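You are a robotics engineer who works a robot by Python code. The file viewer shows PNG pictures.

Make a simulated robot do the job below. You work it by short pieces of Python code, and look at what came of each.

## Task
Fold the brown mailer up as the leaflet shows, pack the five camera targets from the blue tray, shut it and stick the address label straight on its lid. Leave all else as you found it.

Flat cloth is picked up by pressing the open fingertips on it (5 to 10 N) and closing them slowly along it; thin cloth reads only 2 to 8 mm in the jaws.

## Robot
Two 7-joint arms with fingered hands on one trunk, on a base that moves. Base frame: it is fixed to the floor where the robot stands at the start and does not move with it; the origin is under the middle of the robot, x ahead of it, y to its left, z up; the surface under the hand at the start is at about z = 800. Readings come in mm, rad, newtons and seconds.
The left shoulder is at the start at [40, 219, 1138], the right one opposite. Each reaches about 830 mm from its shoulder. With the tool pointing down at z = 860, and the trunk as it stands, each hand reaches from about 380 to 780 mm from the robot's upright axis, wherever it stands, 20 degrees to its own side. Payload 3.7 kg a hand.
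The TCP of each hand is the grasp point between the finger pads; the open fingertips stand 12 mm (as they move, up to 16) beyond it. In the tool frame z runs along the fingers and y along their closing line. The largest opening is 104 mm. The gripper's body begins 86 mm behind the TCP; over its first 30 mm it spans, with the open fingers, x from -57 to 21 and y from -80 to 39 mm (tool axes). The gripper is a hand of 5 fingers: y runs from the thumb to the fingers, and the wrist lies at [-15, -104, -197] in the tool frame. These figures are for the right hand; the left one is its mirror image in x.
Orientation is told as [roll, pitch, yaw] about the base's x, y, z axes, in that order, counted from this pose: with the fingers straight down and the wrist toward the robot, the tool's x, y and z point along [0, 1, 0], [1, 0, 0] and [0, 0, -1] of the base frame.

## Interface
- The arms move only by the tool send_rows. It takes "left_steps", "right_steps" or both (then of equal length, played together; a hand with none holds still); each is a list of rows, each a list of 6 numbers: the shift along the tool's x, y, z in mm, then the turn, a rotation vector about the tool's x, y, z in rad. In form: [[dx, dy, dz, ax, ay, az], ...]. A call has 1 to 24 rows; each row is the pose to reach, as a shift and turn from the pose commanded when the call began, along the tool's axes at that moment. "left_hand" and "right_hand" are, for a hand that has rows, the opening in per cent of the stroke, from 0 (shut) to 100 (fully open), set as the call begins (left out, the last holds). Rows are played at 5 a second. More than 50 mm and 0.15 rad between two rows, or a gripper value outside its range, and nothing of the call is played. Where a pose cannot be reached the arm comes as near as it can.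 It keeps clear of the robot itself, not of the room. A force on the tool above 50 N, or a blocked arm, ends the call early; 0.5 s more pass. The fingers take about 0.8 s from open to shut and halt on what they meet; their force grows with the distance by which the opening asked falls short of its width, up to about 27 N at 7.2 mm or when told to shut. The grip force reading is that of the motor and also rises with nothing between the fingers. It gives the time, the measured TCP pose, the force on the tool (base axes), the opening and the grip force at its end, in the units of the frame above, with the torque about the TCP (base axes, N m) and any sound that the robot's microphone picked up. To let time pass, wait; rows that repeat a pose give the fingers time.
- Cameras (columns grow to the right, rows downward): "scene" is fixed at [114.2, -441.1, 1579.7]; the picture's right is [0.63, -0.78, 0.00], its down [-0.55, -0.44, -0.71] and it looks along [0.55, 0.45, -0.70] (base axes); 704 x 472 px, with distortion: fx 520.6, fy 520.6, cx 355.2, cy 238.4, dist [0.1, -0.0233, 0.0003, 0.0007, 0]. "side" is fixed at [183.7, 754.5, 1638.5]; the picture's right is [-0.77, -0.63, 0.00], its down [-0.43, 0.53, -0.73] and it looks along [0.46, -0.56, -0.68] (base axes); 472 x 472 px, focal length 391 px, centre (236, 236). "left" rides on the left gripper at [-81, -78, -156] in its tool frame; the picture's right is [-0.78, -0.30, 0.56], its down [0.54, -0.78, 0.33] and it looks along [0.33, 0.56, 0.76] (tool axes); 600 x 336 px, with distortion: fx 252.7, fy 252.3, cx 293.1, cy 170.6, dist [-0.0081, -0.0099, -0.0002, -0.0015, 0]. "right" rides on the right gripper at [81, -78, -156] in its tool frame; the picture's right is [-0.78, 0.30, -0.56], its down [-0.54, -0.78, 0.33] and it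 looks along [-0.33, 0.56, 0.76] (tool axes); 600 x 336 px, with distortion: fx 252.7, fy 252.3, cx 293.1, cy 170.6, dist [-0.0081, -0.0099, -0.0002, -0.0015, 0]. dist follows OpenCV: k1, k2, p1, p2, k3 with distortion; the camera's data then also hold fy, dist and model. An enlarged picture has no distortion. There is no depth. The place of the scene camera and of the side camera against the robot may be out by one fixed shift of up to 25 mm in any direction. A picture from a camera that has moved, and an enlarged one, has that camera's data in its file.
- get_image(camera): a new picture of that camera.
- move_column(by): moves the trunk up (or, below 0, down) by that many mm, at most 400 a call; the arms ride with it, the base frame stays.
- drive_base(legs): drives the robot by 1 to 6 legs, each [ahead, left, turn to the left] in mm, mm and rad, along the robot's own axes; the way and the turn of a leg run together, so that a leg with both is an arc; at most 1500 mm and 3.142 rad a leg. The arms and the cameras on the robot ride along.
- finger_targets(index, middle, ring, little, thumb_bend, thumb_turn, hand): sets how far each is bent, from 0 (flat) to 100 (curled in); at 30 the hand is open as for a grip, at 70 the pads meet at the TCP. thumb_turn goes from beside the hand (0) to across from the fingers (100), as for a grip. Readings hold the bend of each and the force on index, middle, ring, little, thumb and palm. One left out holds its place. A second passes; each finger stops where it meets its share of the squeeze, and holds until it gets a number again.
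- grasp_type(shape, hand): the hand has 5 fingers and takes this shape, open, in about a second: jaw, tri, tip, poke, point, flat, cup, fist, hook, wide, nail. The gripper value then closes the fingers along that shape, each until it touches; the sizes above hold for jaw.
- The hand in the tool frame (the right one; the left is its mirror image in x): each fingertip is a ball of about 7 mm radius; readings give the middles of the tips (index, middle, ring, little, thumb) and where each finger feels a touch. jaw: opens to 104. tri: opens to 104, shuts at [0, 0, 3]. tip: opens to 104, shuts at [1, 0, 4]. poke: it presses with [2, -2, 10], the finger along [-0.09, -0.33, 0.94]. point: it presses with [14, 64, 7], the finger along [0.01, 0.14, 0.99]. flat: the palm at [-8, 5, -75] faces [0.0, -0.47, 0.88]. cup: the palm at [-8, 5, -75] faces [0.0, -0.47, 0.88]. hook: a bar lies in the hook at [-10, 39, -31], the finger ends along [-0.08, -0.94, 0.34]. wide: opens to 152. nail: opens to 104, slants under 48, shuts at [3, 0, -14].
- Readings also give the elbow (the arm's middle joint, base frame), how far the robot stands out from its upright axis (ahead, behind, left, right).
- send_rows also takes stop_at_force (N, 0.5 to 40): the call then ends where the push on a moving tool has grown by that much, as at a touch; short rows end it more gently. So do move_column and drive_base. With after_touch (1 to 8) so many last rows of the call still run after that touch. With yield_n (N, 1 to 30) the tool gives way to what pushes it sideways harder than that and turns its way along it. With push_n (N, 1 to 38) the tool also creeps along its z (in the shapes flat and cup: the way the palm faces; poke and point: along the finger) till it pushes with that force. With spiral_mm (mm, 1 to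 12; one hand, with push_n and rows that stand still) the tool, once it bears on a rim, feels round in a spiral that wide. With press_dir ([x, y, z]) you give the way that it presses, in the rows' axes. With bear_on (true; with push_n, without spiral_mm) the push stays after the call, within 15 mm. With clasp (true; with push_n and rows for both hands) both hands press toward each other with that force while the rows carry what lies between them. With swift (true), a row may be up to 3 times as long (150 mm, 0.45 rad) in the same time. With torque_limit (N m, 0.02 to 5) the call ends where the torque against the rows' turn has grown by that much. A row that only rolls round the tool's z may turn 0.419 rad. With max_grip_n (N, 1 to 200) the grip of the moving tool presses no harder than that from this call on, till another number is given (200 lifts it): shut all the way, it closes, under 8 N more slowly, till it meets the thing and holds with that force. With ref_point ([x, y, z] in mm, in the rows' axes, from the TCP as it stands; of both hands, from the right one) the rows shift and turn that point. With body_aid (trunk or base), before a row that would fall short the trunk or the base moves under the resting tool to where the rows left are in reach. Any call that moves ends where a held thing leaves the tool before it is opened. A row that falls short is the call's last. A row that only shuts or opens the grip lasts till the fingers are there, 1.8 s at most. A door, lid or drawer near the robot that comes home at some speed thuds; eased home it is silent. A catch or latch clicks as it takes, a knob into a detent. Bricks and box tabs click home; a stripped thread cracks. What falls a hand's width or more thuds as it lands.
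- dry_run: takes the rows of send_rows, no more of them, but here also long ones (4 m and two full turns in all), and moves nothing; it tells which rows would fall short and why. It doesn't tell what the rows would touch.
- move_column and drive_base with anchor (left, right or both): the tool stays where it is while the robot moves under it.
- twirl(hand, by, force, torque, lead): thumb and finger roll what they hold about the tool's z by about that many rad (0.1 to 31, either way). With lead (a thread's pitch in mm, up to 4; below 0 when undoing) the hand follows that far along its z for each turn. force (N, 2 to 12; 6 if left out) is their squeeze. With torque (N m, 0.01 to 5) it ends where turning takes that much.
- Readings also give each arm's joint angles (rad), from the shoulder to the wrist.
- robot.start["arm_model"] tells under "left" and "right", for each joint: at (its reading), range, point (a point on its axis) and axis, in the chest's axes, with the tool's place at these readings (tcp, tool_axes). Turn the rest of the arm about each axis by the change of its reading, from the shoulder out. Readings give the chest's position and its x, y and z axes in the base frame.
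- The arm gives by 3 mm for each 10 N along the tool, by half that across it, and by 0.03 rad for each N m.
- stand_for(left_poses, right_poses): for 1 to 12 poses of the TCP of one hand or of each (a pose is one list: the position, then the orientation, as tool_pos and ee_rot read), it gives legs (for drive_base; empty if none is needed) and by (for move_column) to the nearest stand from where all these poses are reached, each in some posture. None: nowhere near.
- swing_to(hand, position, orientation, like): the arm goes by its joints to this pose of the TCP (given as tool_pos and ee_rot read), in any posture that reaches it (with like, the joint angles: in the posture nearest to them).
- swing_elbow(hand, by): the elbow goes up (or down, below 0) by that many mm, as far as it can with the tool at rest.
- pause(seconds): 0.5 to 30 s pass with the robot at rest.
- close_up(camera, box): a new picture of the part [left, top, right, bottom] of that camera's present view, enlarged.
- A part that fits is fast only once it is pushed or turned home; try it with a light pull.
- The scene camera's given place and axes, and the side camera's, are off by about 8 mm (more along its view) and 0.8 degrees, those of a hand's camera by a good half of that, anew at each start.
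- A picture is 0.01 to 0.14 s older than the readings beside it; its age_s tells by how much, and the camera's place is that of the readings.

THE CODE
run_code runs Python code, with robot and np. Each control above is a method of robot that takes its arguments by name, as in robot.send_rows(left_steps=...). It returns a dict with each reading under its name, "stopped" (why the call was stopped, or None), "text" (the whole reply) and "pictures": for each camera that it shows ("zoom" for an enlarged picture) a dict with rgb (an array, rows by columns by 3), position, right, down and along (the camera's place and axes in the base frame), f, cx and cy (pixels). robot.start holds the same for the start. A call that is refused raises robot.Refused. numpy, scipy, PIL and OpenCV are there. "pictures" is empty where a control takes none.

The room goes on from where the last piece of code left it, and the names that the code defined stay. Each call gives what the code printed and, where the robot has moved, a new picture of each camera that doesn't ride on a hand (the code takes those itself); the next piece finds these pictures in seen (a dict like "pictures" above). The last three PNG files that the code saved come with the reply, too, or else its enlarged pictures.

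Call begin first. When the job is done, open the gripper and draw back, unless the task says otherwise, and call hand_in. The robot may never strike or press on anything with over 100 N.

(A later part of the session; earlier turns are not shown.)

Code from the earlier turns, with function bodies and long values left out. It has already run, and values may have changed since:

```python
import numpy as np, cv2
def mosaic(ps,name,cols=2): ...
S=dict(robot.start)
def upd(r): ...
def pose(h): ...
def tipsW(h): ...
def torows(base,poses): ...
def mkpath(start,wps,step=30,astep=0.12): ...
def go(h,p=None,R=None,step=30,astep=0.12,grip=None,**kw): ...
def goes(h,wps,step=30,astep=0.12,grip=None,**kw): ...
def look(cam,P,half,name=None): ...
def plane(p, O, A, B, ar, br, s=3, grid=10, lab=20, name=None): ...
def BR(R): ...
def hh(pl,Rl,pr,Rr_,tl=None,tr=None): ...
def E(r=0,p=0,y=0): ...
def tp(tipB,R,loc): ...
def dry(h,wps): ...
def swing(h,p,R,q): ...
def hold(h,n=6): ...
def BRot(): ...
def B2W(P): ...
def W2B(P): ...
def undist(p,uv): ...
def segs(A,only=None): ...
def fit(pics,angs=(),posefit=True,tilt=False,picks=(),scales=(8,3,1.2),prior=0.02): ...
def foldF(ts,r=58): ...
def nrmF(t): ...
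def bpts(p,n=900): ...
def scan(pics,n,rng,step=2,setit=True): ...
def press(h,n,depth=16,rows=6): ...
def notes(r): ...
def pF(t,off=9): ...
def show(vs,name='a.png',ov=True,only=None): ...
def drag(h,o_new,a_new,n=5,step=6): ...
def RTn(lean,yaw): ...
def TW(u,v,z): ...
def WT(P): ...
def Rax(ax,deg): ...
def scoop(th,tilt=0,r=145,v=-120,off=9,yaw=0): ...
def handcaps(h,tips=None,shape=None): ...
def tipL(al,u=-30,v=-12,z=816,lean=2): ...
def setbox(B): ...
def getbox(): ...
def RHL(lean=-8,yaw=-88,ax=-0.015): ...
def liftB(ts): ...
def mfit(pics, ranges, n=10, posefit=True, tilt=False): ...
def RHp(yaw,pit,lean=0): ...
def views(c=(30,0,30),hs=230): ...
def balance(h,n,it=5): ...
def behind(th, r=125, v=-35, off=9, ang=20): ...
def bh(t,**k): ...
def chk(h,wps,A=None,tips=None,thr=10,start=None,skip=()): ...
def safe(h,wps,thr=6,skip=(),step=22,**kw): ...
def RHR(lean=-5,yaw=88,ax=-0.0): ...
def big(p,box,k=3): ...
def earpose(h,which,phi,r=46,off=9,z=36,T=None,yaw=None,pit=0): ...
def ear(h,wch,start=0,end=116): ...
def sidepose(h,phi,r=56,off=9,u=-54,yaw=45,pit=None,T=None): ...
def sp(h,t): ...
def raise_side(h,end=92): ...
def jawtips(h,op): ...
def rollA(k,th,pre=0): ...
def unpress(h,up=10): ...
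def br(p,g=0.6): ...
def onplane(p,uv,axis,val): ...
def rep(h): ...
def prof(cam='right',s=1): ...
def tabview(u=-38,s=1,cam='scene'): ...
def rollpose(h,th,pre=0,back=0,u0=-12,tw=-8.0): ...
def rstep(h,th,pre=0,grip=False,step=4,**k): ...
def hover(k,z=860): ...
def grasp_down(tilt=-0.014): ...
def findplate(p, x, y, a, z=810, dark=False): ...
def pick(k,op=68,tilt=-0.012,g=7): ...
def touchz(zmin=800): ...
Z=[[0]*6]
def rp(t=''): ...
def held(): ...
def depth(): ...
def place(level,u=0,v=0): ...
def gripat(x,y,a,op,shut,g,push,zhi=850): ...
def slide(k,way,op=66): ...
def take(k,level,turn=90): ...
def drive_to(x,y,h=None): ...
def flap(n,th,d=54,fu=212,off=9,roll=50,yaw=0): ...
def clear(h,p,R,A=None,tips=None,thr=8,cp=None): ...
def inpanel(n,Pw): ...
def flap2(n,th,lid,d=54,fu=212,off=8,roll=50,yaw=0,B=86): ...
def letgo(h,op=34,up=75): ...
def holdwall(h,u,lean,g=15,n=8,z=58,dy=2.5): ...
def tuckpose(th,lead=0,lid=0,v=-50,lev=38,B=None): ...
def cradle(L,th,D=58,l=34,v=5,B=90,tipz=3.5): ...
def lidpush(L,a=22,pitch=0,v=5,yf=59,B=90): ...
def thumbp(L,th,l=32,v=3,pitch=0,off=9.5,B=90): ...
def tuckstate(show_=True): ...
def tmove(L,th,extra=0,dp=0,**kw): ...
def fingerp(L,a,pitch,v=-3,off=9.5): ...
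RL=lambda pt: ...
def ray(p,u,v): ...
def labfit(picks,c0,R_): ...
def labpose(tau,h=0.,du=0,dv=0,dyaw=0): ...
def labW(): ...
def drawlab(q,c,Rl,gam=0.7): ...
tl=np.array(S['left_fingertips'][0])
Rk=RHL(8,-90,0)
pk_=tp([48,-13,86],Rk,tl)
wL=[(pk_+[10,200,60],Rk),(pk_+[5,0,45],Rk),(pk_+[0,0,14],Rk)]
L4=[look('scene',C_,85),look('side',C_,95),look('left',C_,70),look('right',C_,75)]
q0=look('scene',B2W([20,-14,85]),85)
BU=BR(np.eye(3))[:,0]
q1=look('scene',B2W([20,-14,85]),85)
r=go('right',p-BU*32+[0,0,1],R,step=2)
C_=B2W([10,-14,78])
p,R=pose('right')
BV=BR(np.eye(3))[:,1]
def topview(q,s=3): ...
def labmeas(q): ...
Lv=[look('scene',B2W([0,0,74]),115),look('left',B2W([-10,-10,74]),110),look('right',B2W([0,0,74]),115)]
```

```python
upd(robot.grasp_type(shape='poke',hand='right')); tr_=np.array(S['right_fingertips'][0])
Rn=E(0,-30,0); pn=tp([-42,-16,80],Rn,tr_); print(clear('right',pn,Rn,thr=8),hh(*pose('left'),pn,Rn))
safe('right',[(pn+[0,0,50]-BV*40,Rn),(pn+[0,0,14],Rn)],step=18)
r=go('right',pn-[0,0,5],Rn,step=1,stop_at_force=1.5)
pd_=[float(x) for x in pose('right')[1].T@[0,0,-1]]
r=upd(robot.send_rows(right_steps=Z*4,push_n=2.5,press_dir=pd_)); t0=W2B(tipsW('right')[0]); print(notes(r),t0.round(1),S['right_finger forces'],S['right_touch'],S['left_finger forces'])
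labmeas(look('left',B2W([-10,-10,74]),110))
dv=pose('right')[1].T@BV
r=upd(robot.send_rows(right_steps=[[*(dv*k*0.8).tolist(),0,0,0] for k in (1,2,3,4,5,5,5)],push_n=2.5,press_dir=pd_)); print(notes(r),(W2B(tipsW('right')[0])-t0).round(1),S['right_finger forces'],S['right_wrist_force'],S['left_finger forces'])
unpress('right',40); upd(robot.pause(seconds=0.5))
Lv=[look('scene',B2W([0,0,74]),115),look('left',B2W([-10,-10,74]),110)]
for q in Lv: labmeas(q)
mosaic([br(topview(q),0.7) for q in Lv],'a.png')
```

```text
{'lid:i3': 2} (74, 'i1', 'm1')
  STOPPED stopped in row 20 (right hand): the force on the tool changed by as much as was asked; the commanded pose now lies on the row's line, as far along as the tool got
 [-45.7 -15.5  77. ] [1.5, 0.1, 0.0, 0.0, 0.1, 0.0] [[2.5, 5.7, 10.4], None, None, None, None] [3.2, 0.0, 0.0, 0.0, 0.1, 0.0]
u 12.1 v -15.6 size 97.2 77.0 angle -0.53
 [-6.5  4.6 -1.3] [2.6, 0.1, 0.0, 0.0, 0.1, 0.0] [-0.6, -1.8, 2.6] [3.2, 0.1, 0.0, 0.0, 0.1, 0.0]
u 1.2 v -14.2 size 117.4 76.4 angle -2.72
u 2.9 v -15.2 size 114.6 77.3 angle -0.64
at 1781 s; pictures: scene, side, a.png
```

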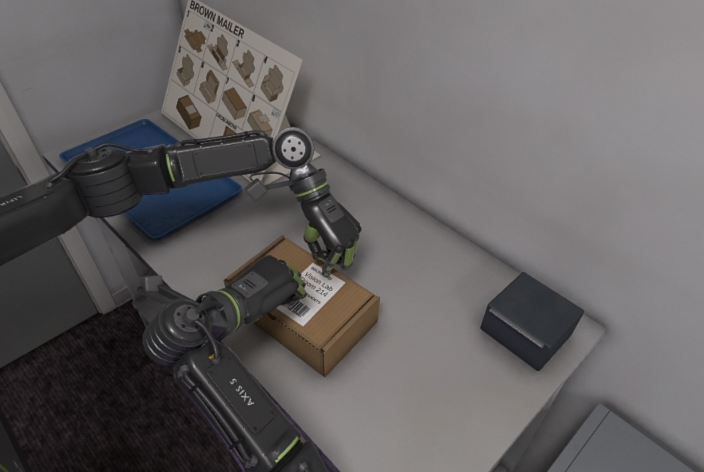

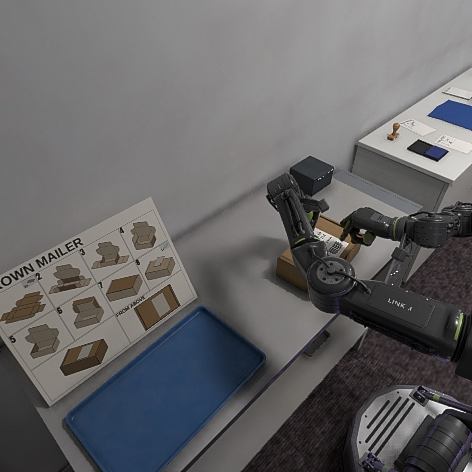

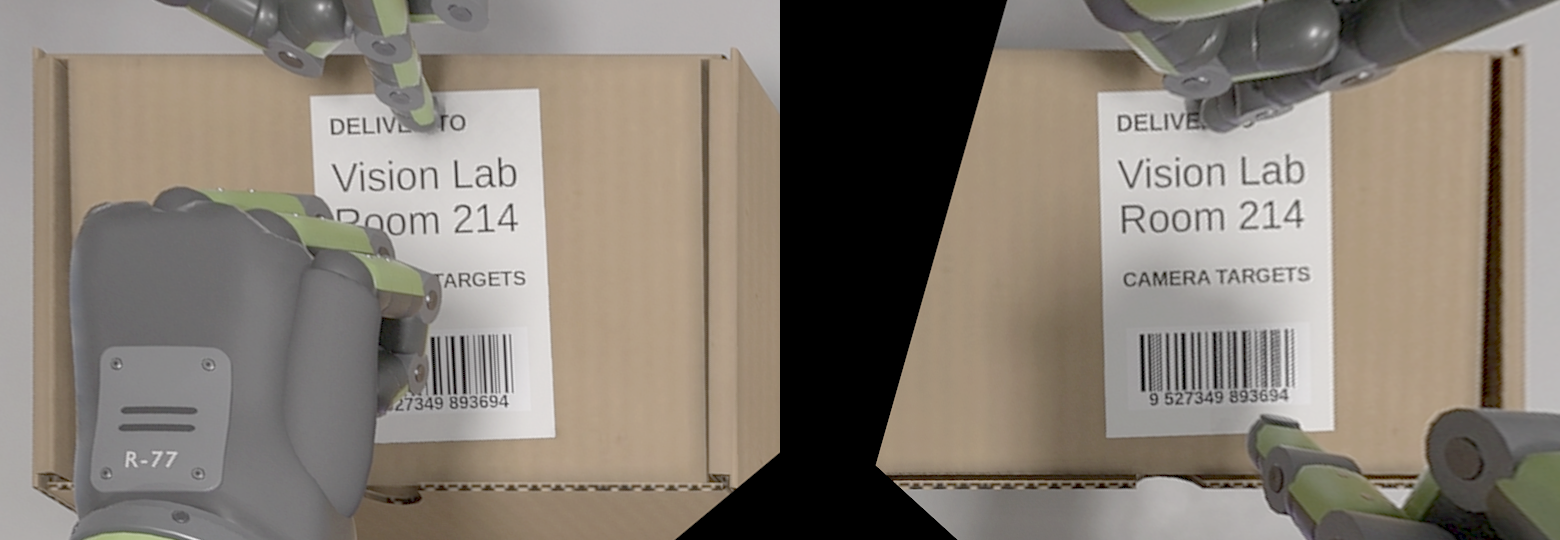

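```python
goes('right',[(B2W([-90,-120,170]),E(0,-20,0)),(np.array([400,-330,1020.]),E(0,-10,0))],step=25,astep=0.1)
unpress('left',25)
tl=np.array(S['left_fingertips'][0]); Rw=BR(Rax([1,0,0],-15))@BR(np.eye(3)).T@RHL(0,-90,0) if False else Rax(BU,-15)@RHL(0,-90,0)
print(clear('left',tp([0,-14,80],Rw,tl),Rw,thr=15))
v0=-15
way=[(47,v0+27),(-45,v0+27),(-45,v0+9),(47,v0+9),(47,v0-9),(-45,v0-9),(-45,v0-27),(47,v0-27)]
print(dry('left',[(tp([u_,v_,80],Rw,tl),Rw) for u_,v_ in way]))
safe('left',[(tp([*way[0],96],Rw,tl),Rw)],step=12,astep=0.08)
go('left',tp([*way[0],77],Rw,tl),Rw,step=1.5,stop_at_force=2)
pd_=[float(x) for x in pose('left')[1].T@[0,0,-1]]
upd(robot.send_rows(left_steps=Z*4,push_n=6,press_dir=pd_)); print(W2B(tipsW('left')[0]).round(1),S['left_finger forces'])
for k in range(1,len(way),2):
    seg=way[k:k+2]; p,R=pose('left'); t_=W2B(tipsW('left')[0])
    P=mkpath((p,R),[(p+BU*(u_-t_[0])+BV*(v_-t_[1]),R) for u_,v_ in seg],7,0.1); P+= [P[-1]]*2
    r=upd(robot.send_rows(left_steps=torows((p,R),P),push_n=6,press_dir=pd_)); print(notes(r),r['stopped'],W2B(tipsW('left')[0]).round(1),S['left_finger forces'],S['left_wrist_force'])
    if r['stopped']: break
unpress('left',60)
goes('left',[(B2W([0,200,190]),RHL(0,-85,0))],step=25); upd(robot.pause(seconds=1))
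v=views((0,0,45),140); fit(v,['lid','B','F','SL','SR'],scales=(3,1.2))
Lv=[look('scene',B2W([0,0,74]),115),look('side',B2W([0,0,74]),135)]
for q in Lv: labmeas(q)
mosaic([br(q,0.7) for q in v]+[br(topview(q),0.7) for q in Lv],'a.png')
```

```text
{'lid:i2': 13, 'lid:i3': 1}
every row is in reach
  STOPPED stopped in row 12 (left hand): the force on the tool changed by as much as was asked; the commanded pose now lies on the row's line, as far along as the tool got
[48.5 12.2 81. ] [6.6, 0.0, 0.0, 0.0, 0.1, 0.0]
 None [-44.6  -3.9  78.2] [4.9, 0.0, 0.1, 0.1, 0.1, 0.0] [-0.1, 2.0, 4.4]
 None [ 44.2 -15.5  81.2] [7.5, 0.1, 0.0, 0.0, 0.1, 0.1] [-1.3, 3.2, 6.9]
 None [-43.4 -41.6  79.3] [5.3, 0.0, 0.0, 0.0, 0.1, 0.0] [-0.4, 1.7, 4.5]
 None [ 43.8 -45.2  81.9] [5.0, 0.1, 0.0, 0.0, 0.0, 0.1] [-2.7, 0.0, 5.5]
  fit o [508.3  -9.2 801. ] a 0.92 tilt [0. 0.] {'lid': np.float64(90.6), 'B': np.float64(91.0), 'F': np.float64(88.2), 'SL': np.float64(87.5), 'SR': np.float64(91.3)} med 0.72 in 0.77
u 1.2 v -14.1 size 117.6 76.3 angle -2.71
u 0.1 v -12.5 size 75.7 117.6 angle 0.29
at 1813 s; pictures: scene, side, a.png
```

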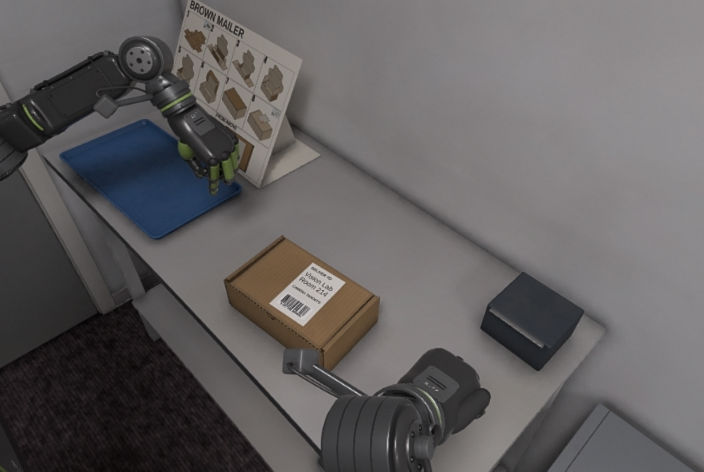

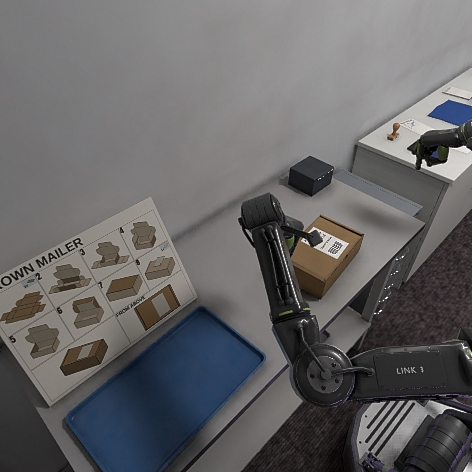

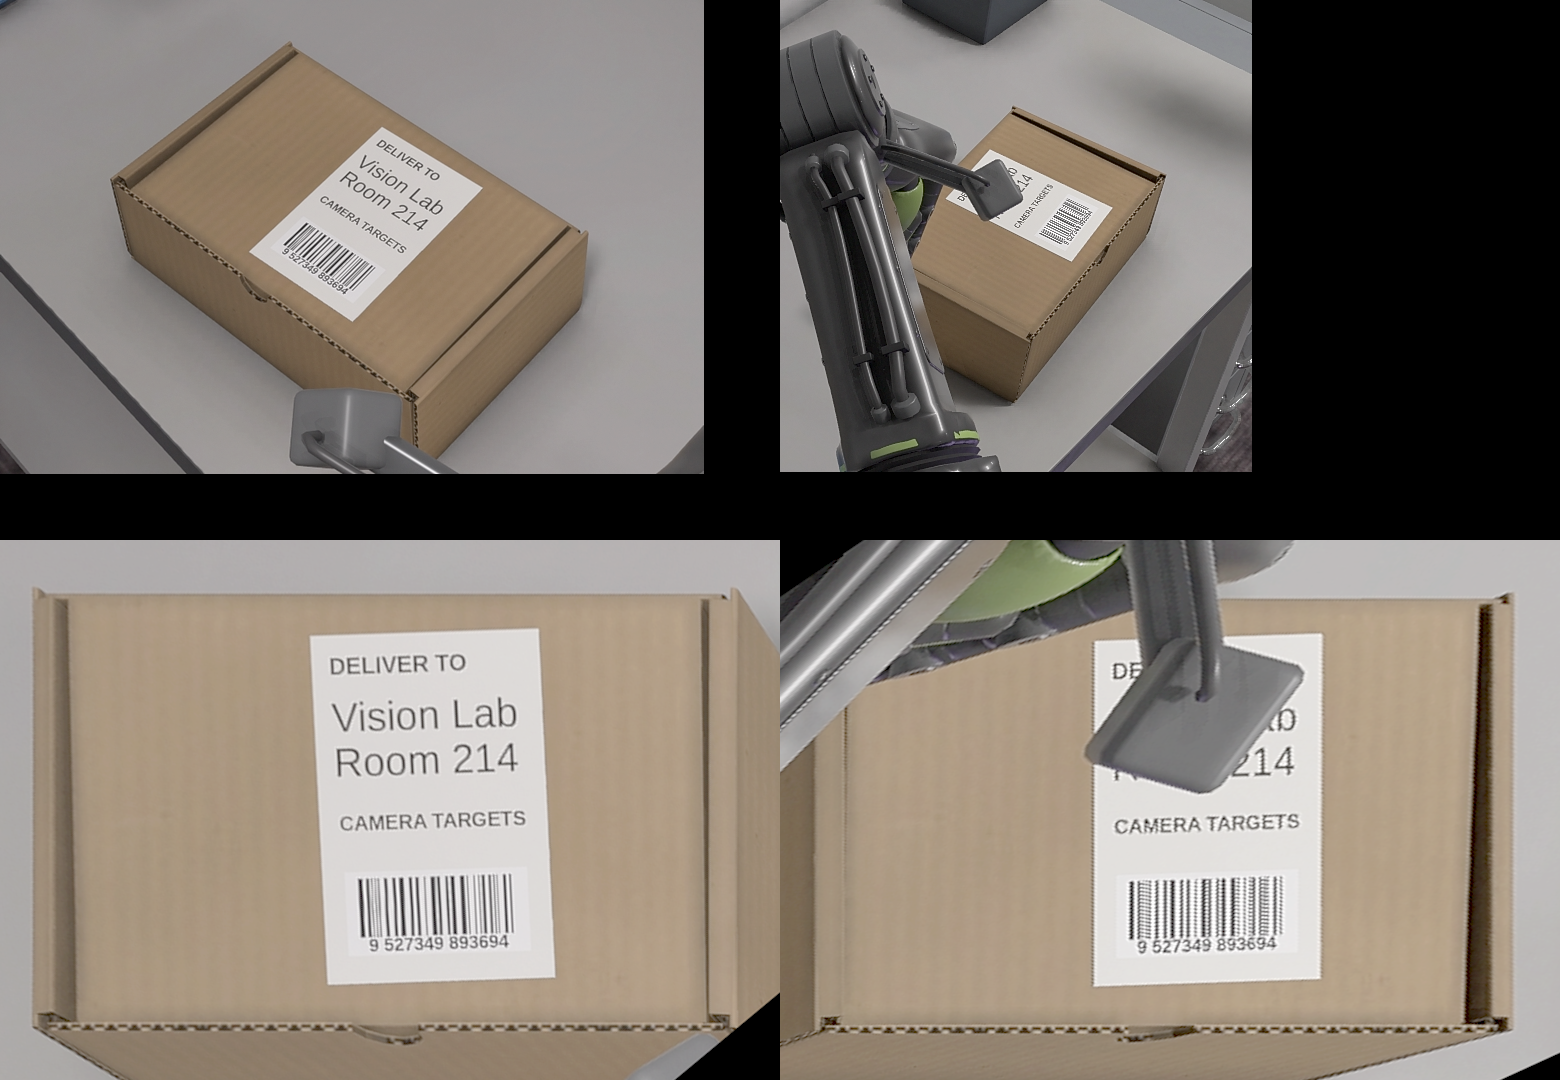

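```python
safe('left',[(np.array([400,290,1030.]),E(0,0,-50)),(np.array([340,330,1040.]),E(0,0,-10))],step=25,astep=0.12)
safe('right',[(np.array([320,-360,1040.]),E(0,0,0))],step=25)
upd(robot.grasp_type(shape='jaw',hand='left')); upd(robot.grasp_type(shape='jaw',hand='right'))
upd(robot.send_rows(left_steps=Z*4,right_steps=Z*4,left_hand=100,right_hand=100,max_grip_n=200))
r=upd(robot.drive_base(legs=[[-120,0,0]])); print(r['stopped'],S['robot x, y, heading'])
upd(robot.pause(seconds=15)); print(notes(S),pose('left')[0],pose('right')[0],S['left_grip_width'],S['right_grip_width'])
v=views((0,0,45),140); fit(v,['lid','B','F','SL','SR'],scales=(3,1.2))
labmeas(look('scene',B2W([0,0,74]),115))
now=robot.get_image(camera='scene')['pictures']['scene']; st0=robot.start['pictures']['scene']
bl={'rgb':((np.asarray(now['rgb']).astype(float)+np.asarray(st0['rgb']))/2).astype(np.uint8)}
mosaic([br(q,0.7) for q in v]+[br(st0,0.7),br(bl,0.7)],'a.png')
```

```text
off by 3.2
None [-145.6, 30.5, -0.128]
 [ 220.4  344.8 1039.1] [ 202.1 -341.8 1039.2] 102.0 103.5
  fit o [508.2  -9.2 801. ] a 0.86 tilt [0. 0.] {'lid': np.float64(90.2), 'B': np.float64(91.2), 'F': np.float64(88.3), 'SL': np.float64(87.6), 'SR': np.float64(91.3)} med 0.59 in 0.8
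u 1.3 v -14.2 size 117.7 76.4 angle -2.76
at 1839 s; pictures: scene, side, a.png
```

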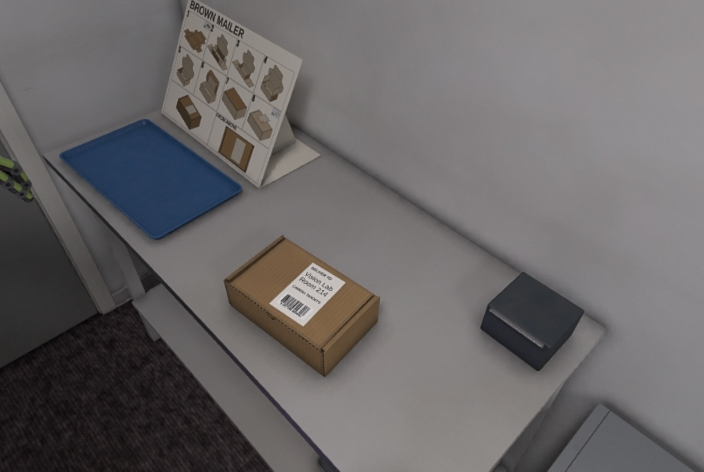

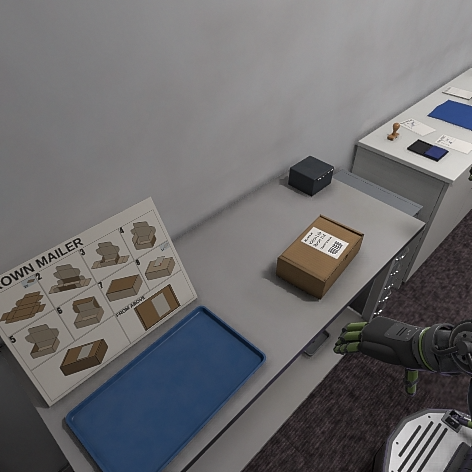

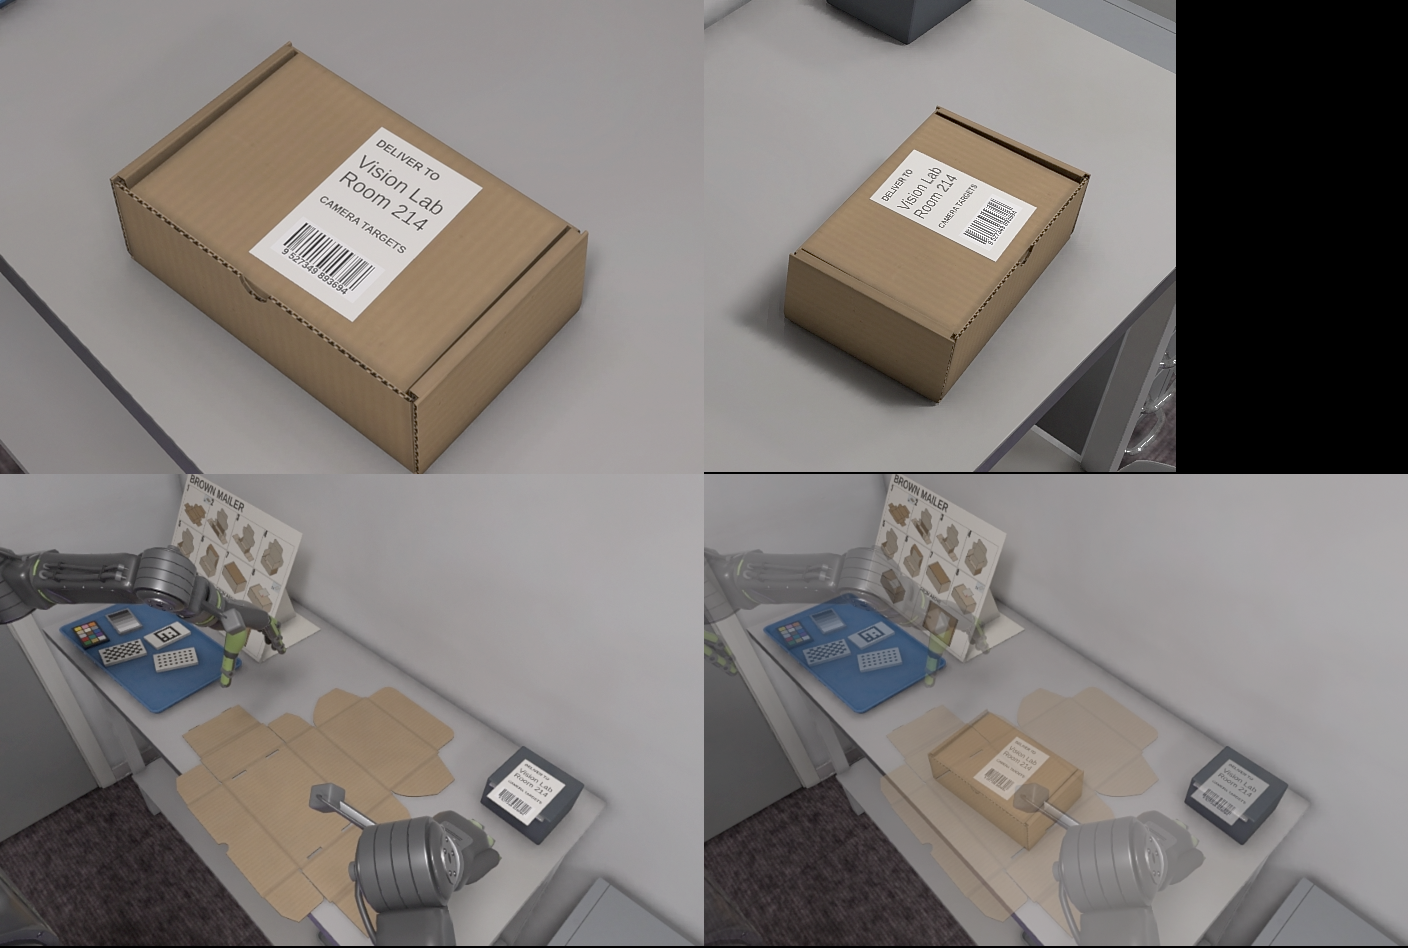

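Request:
hand_in()

```text
Handed in.
```

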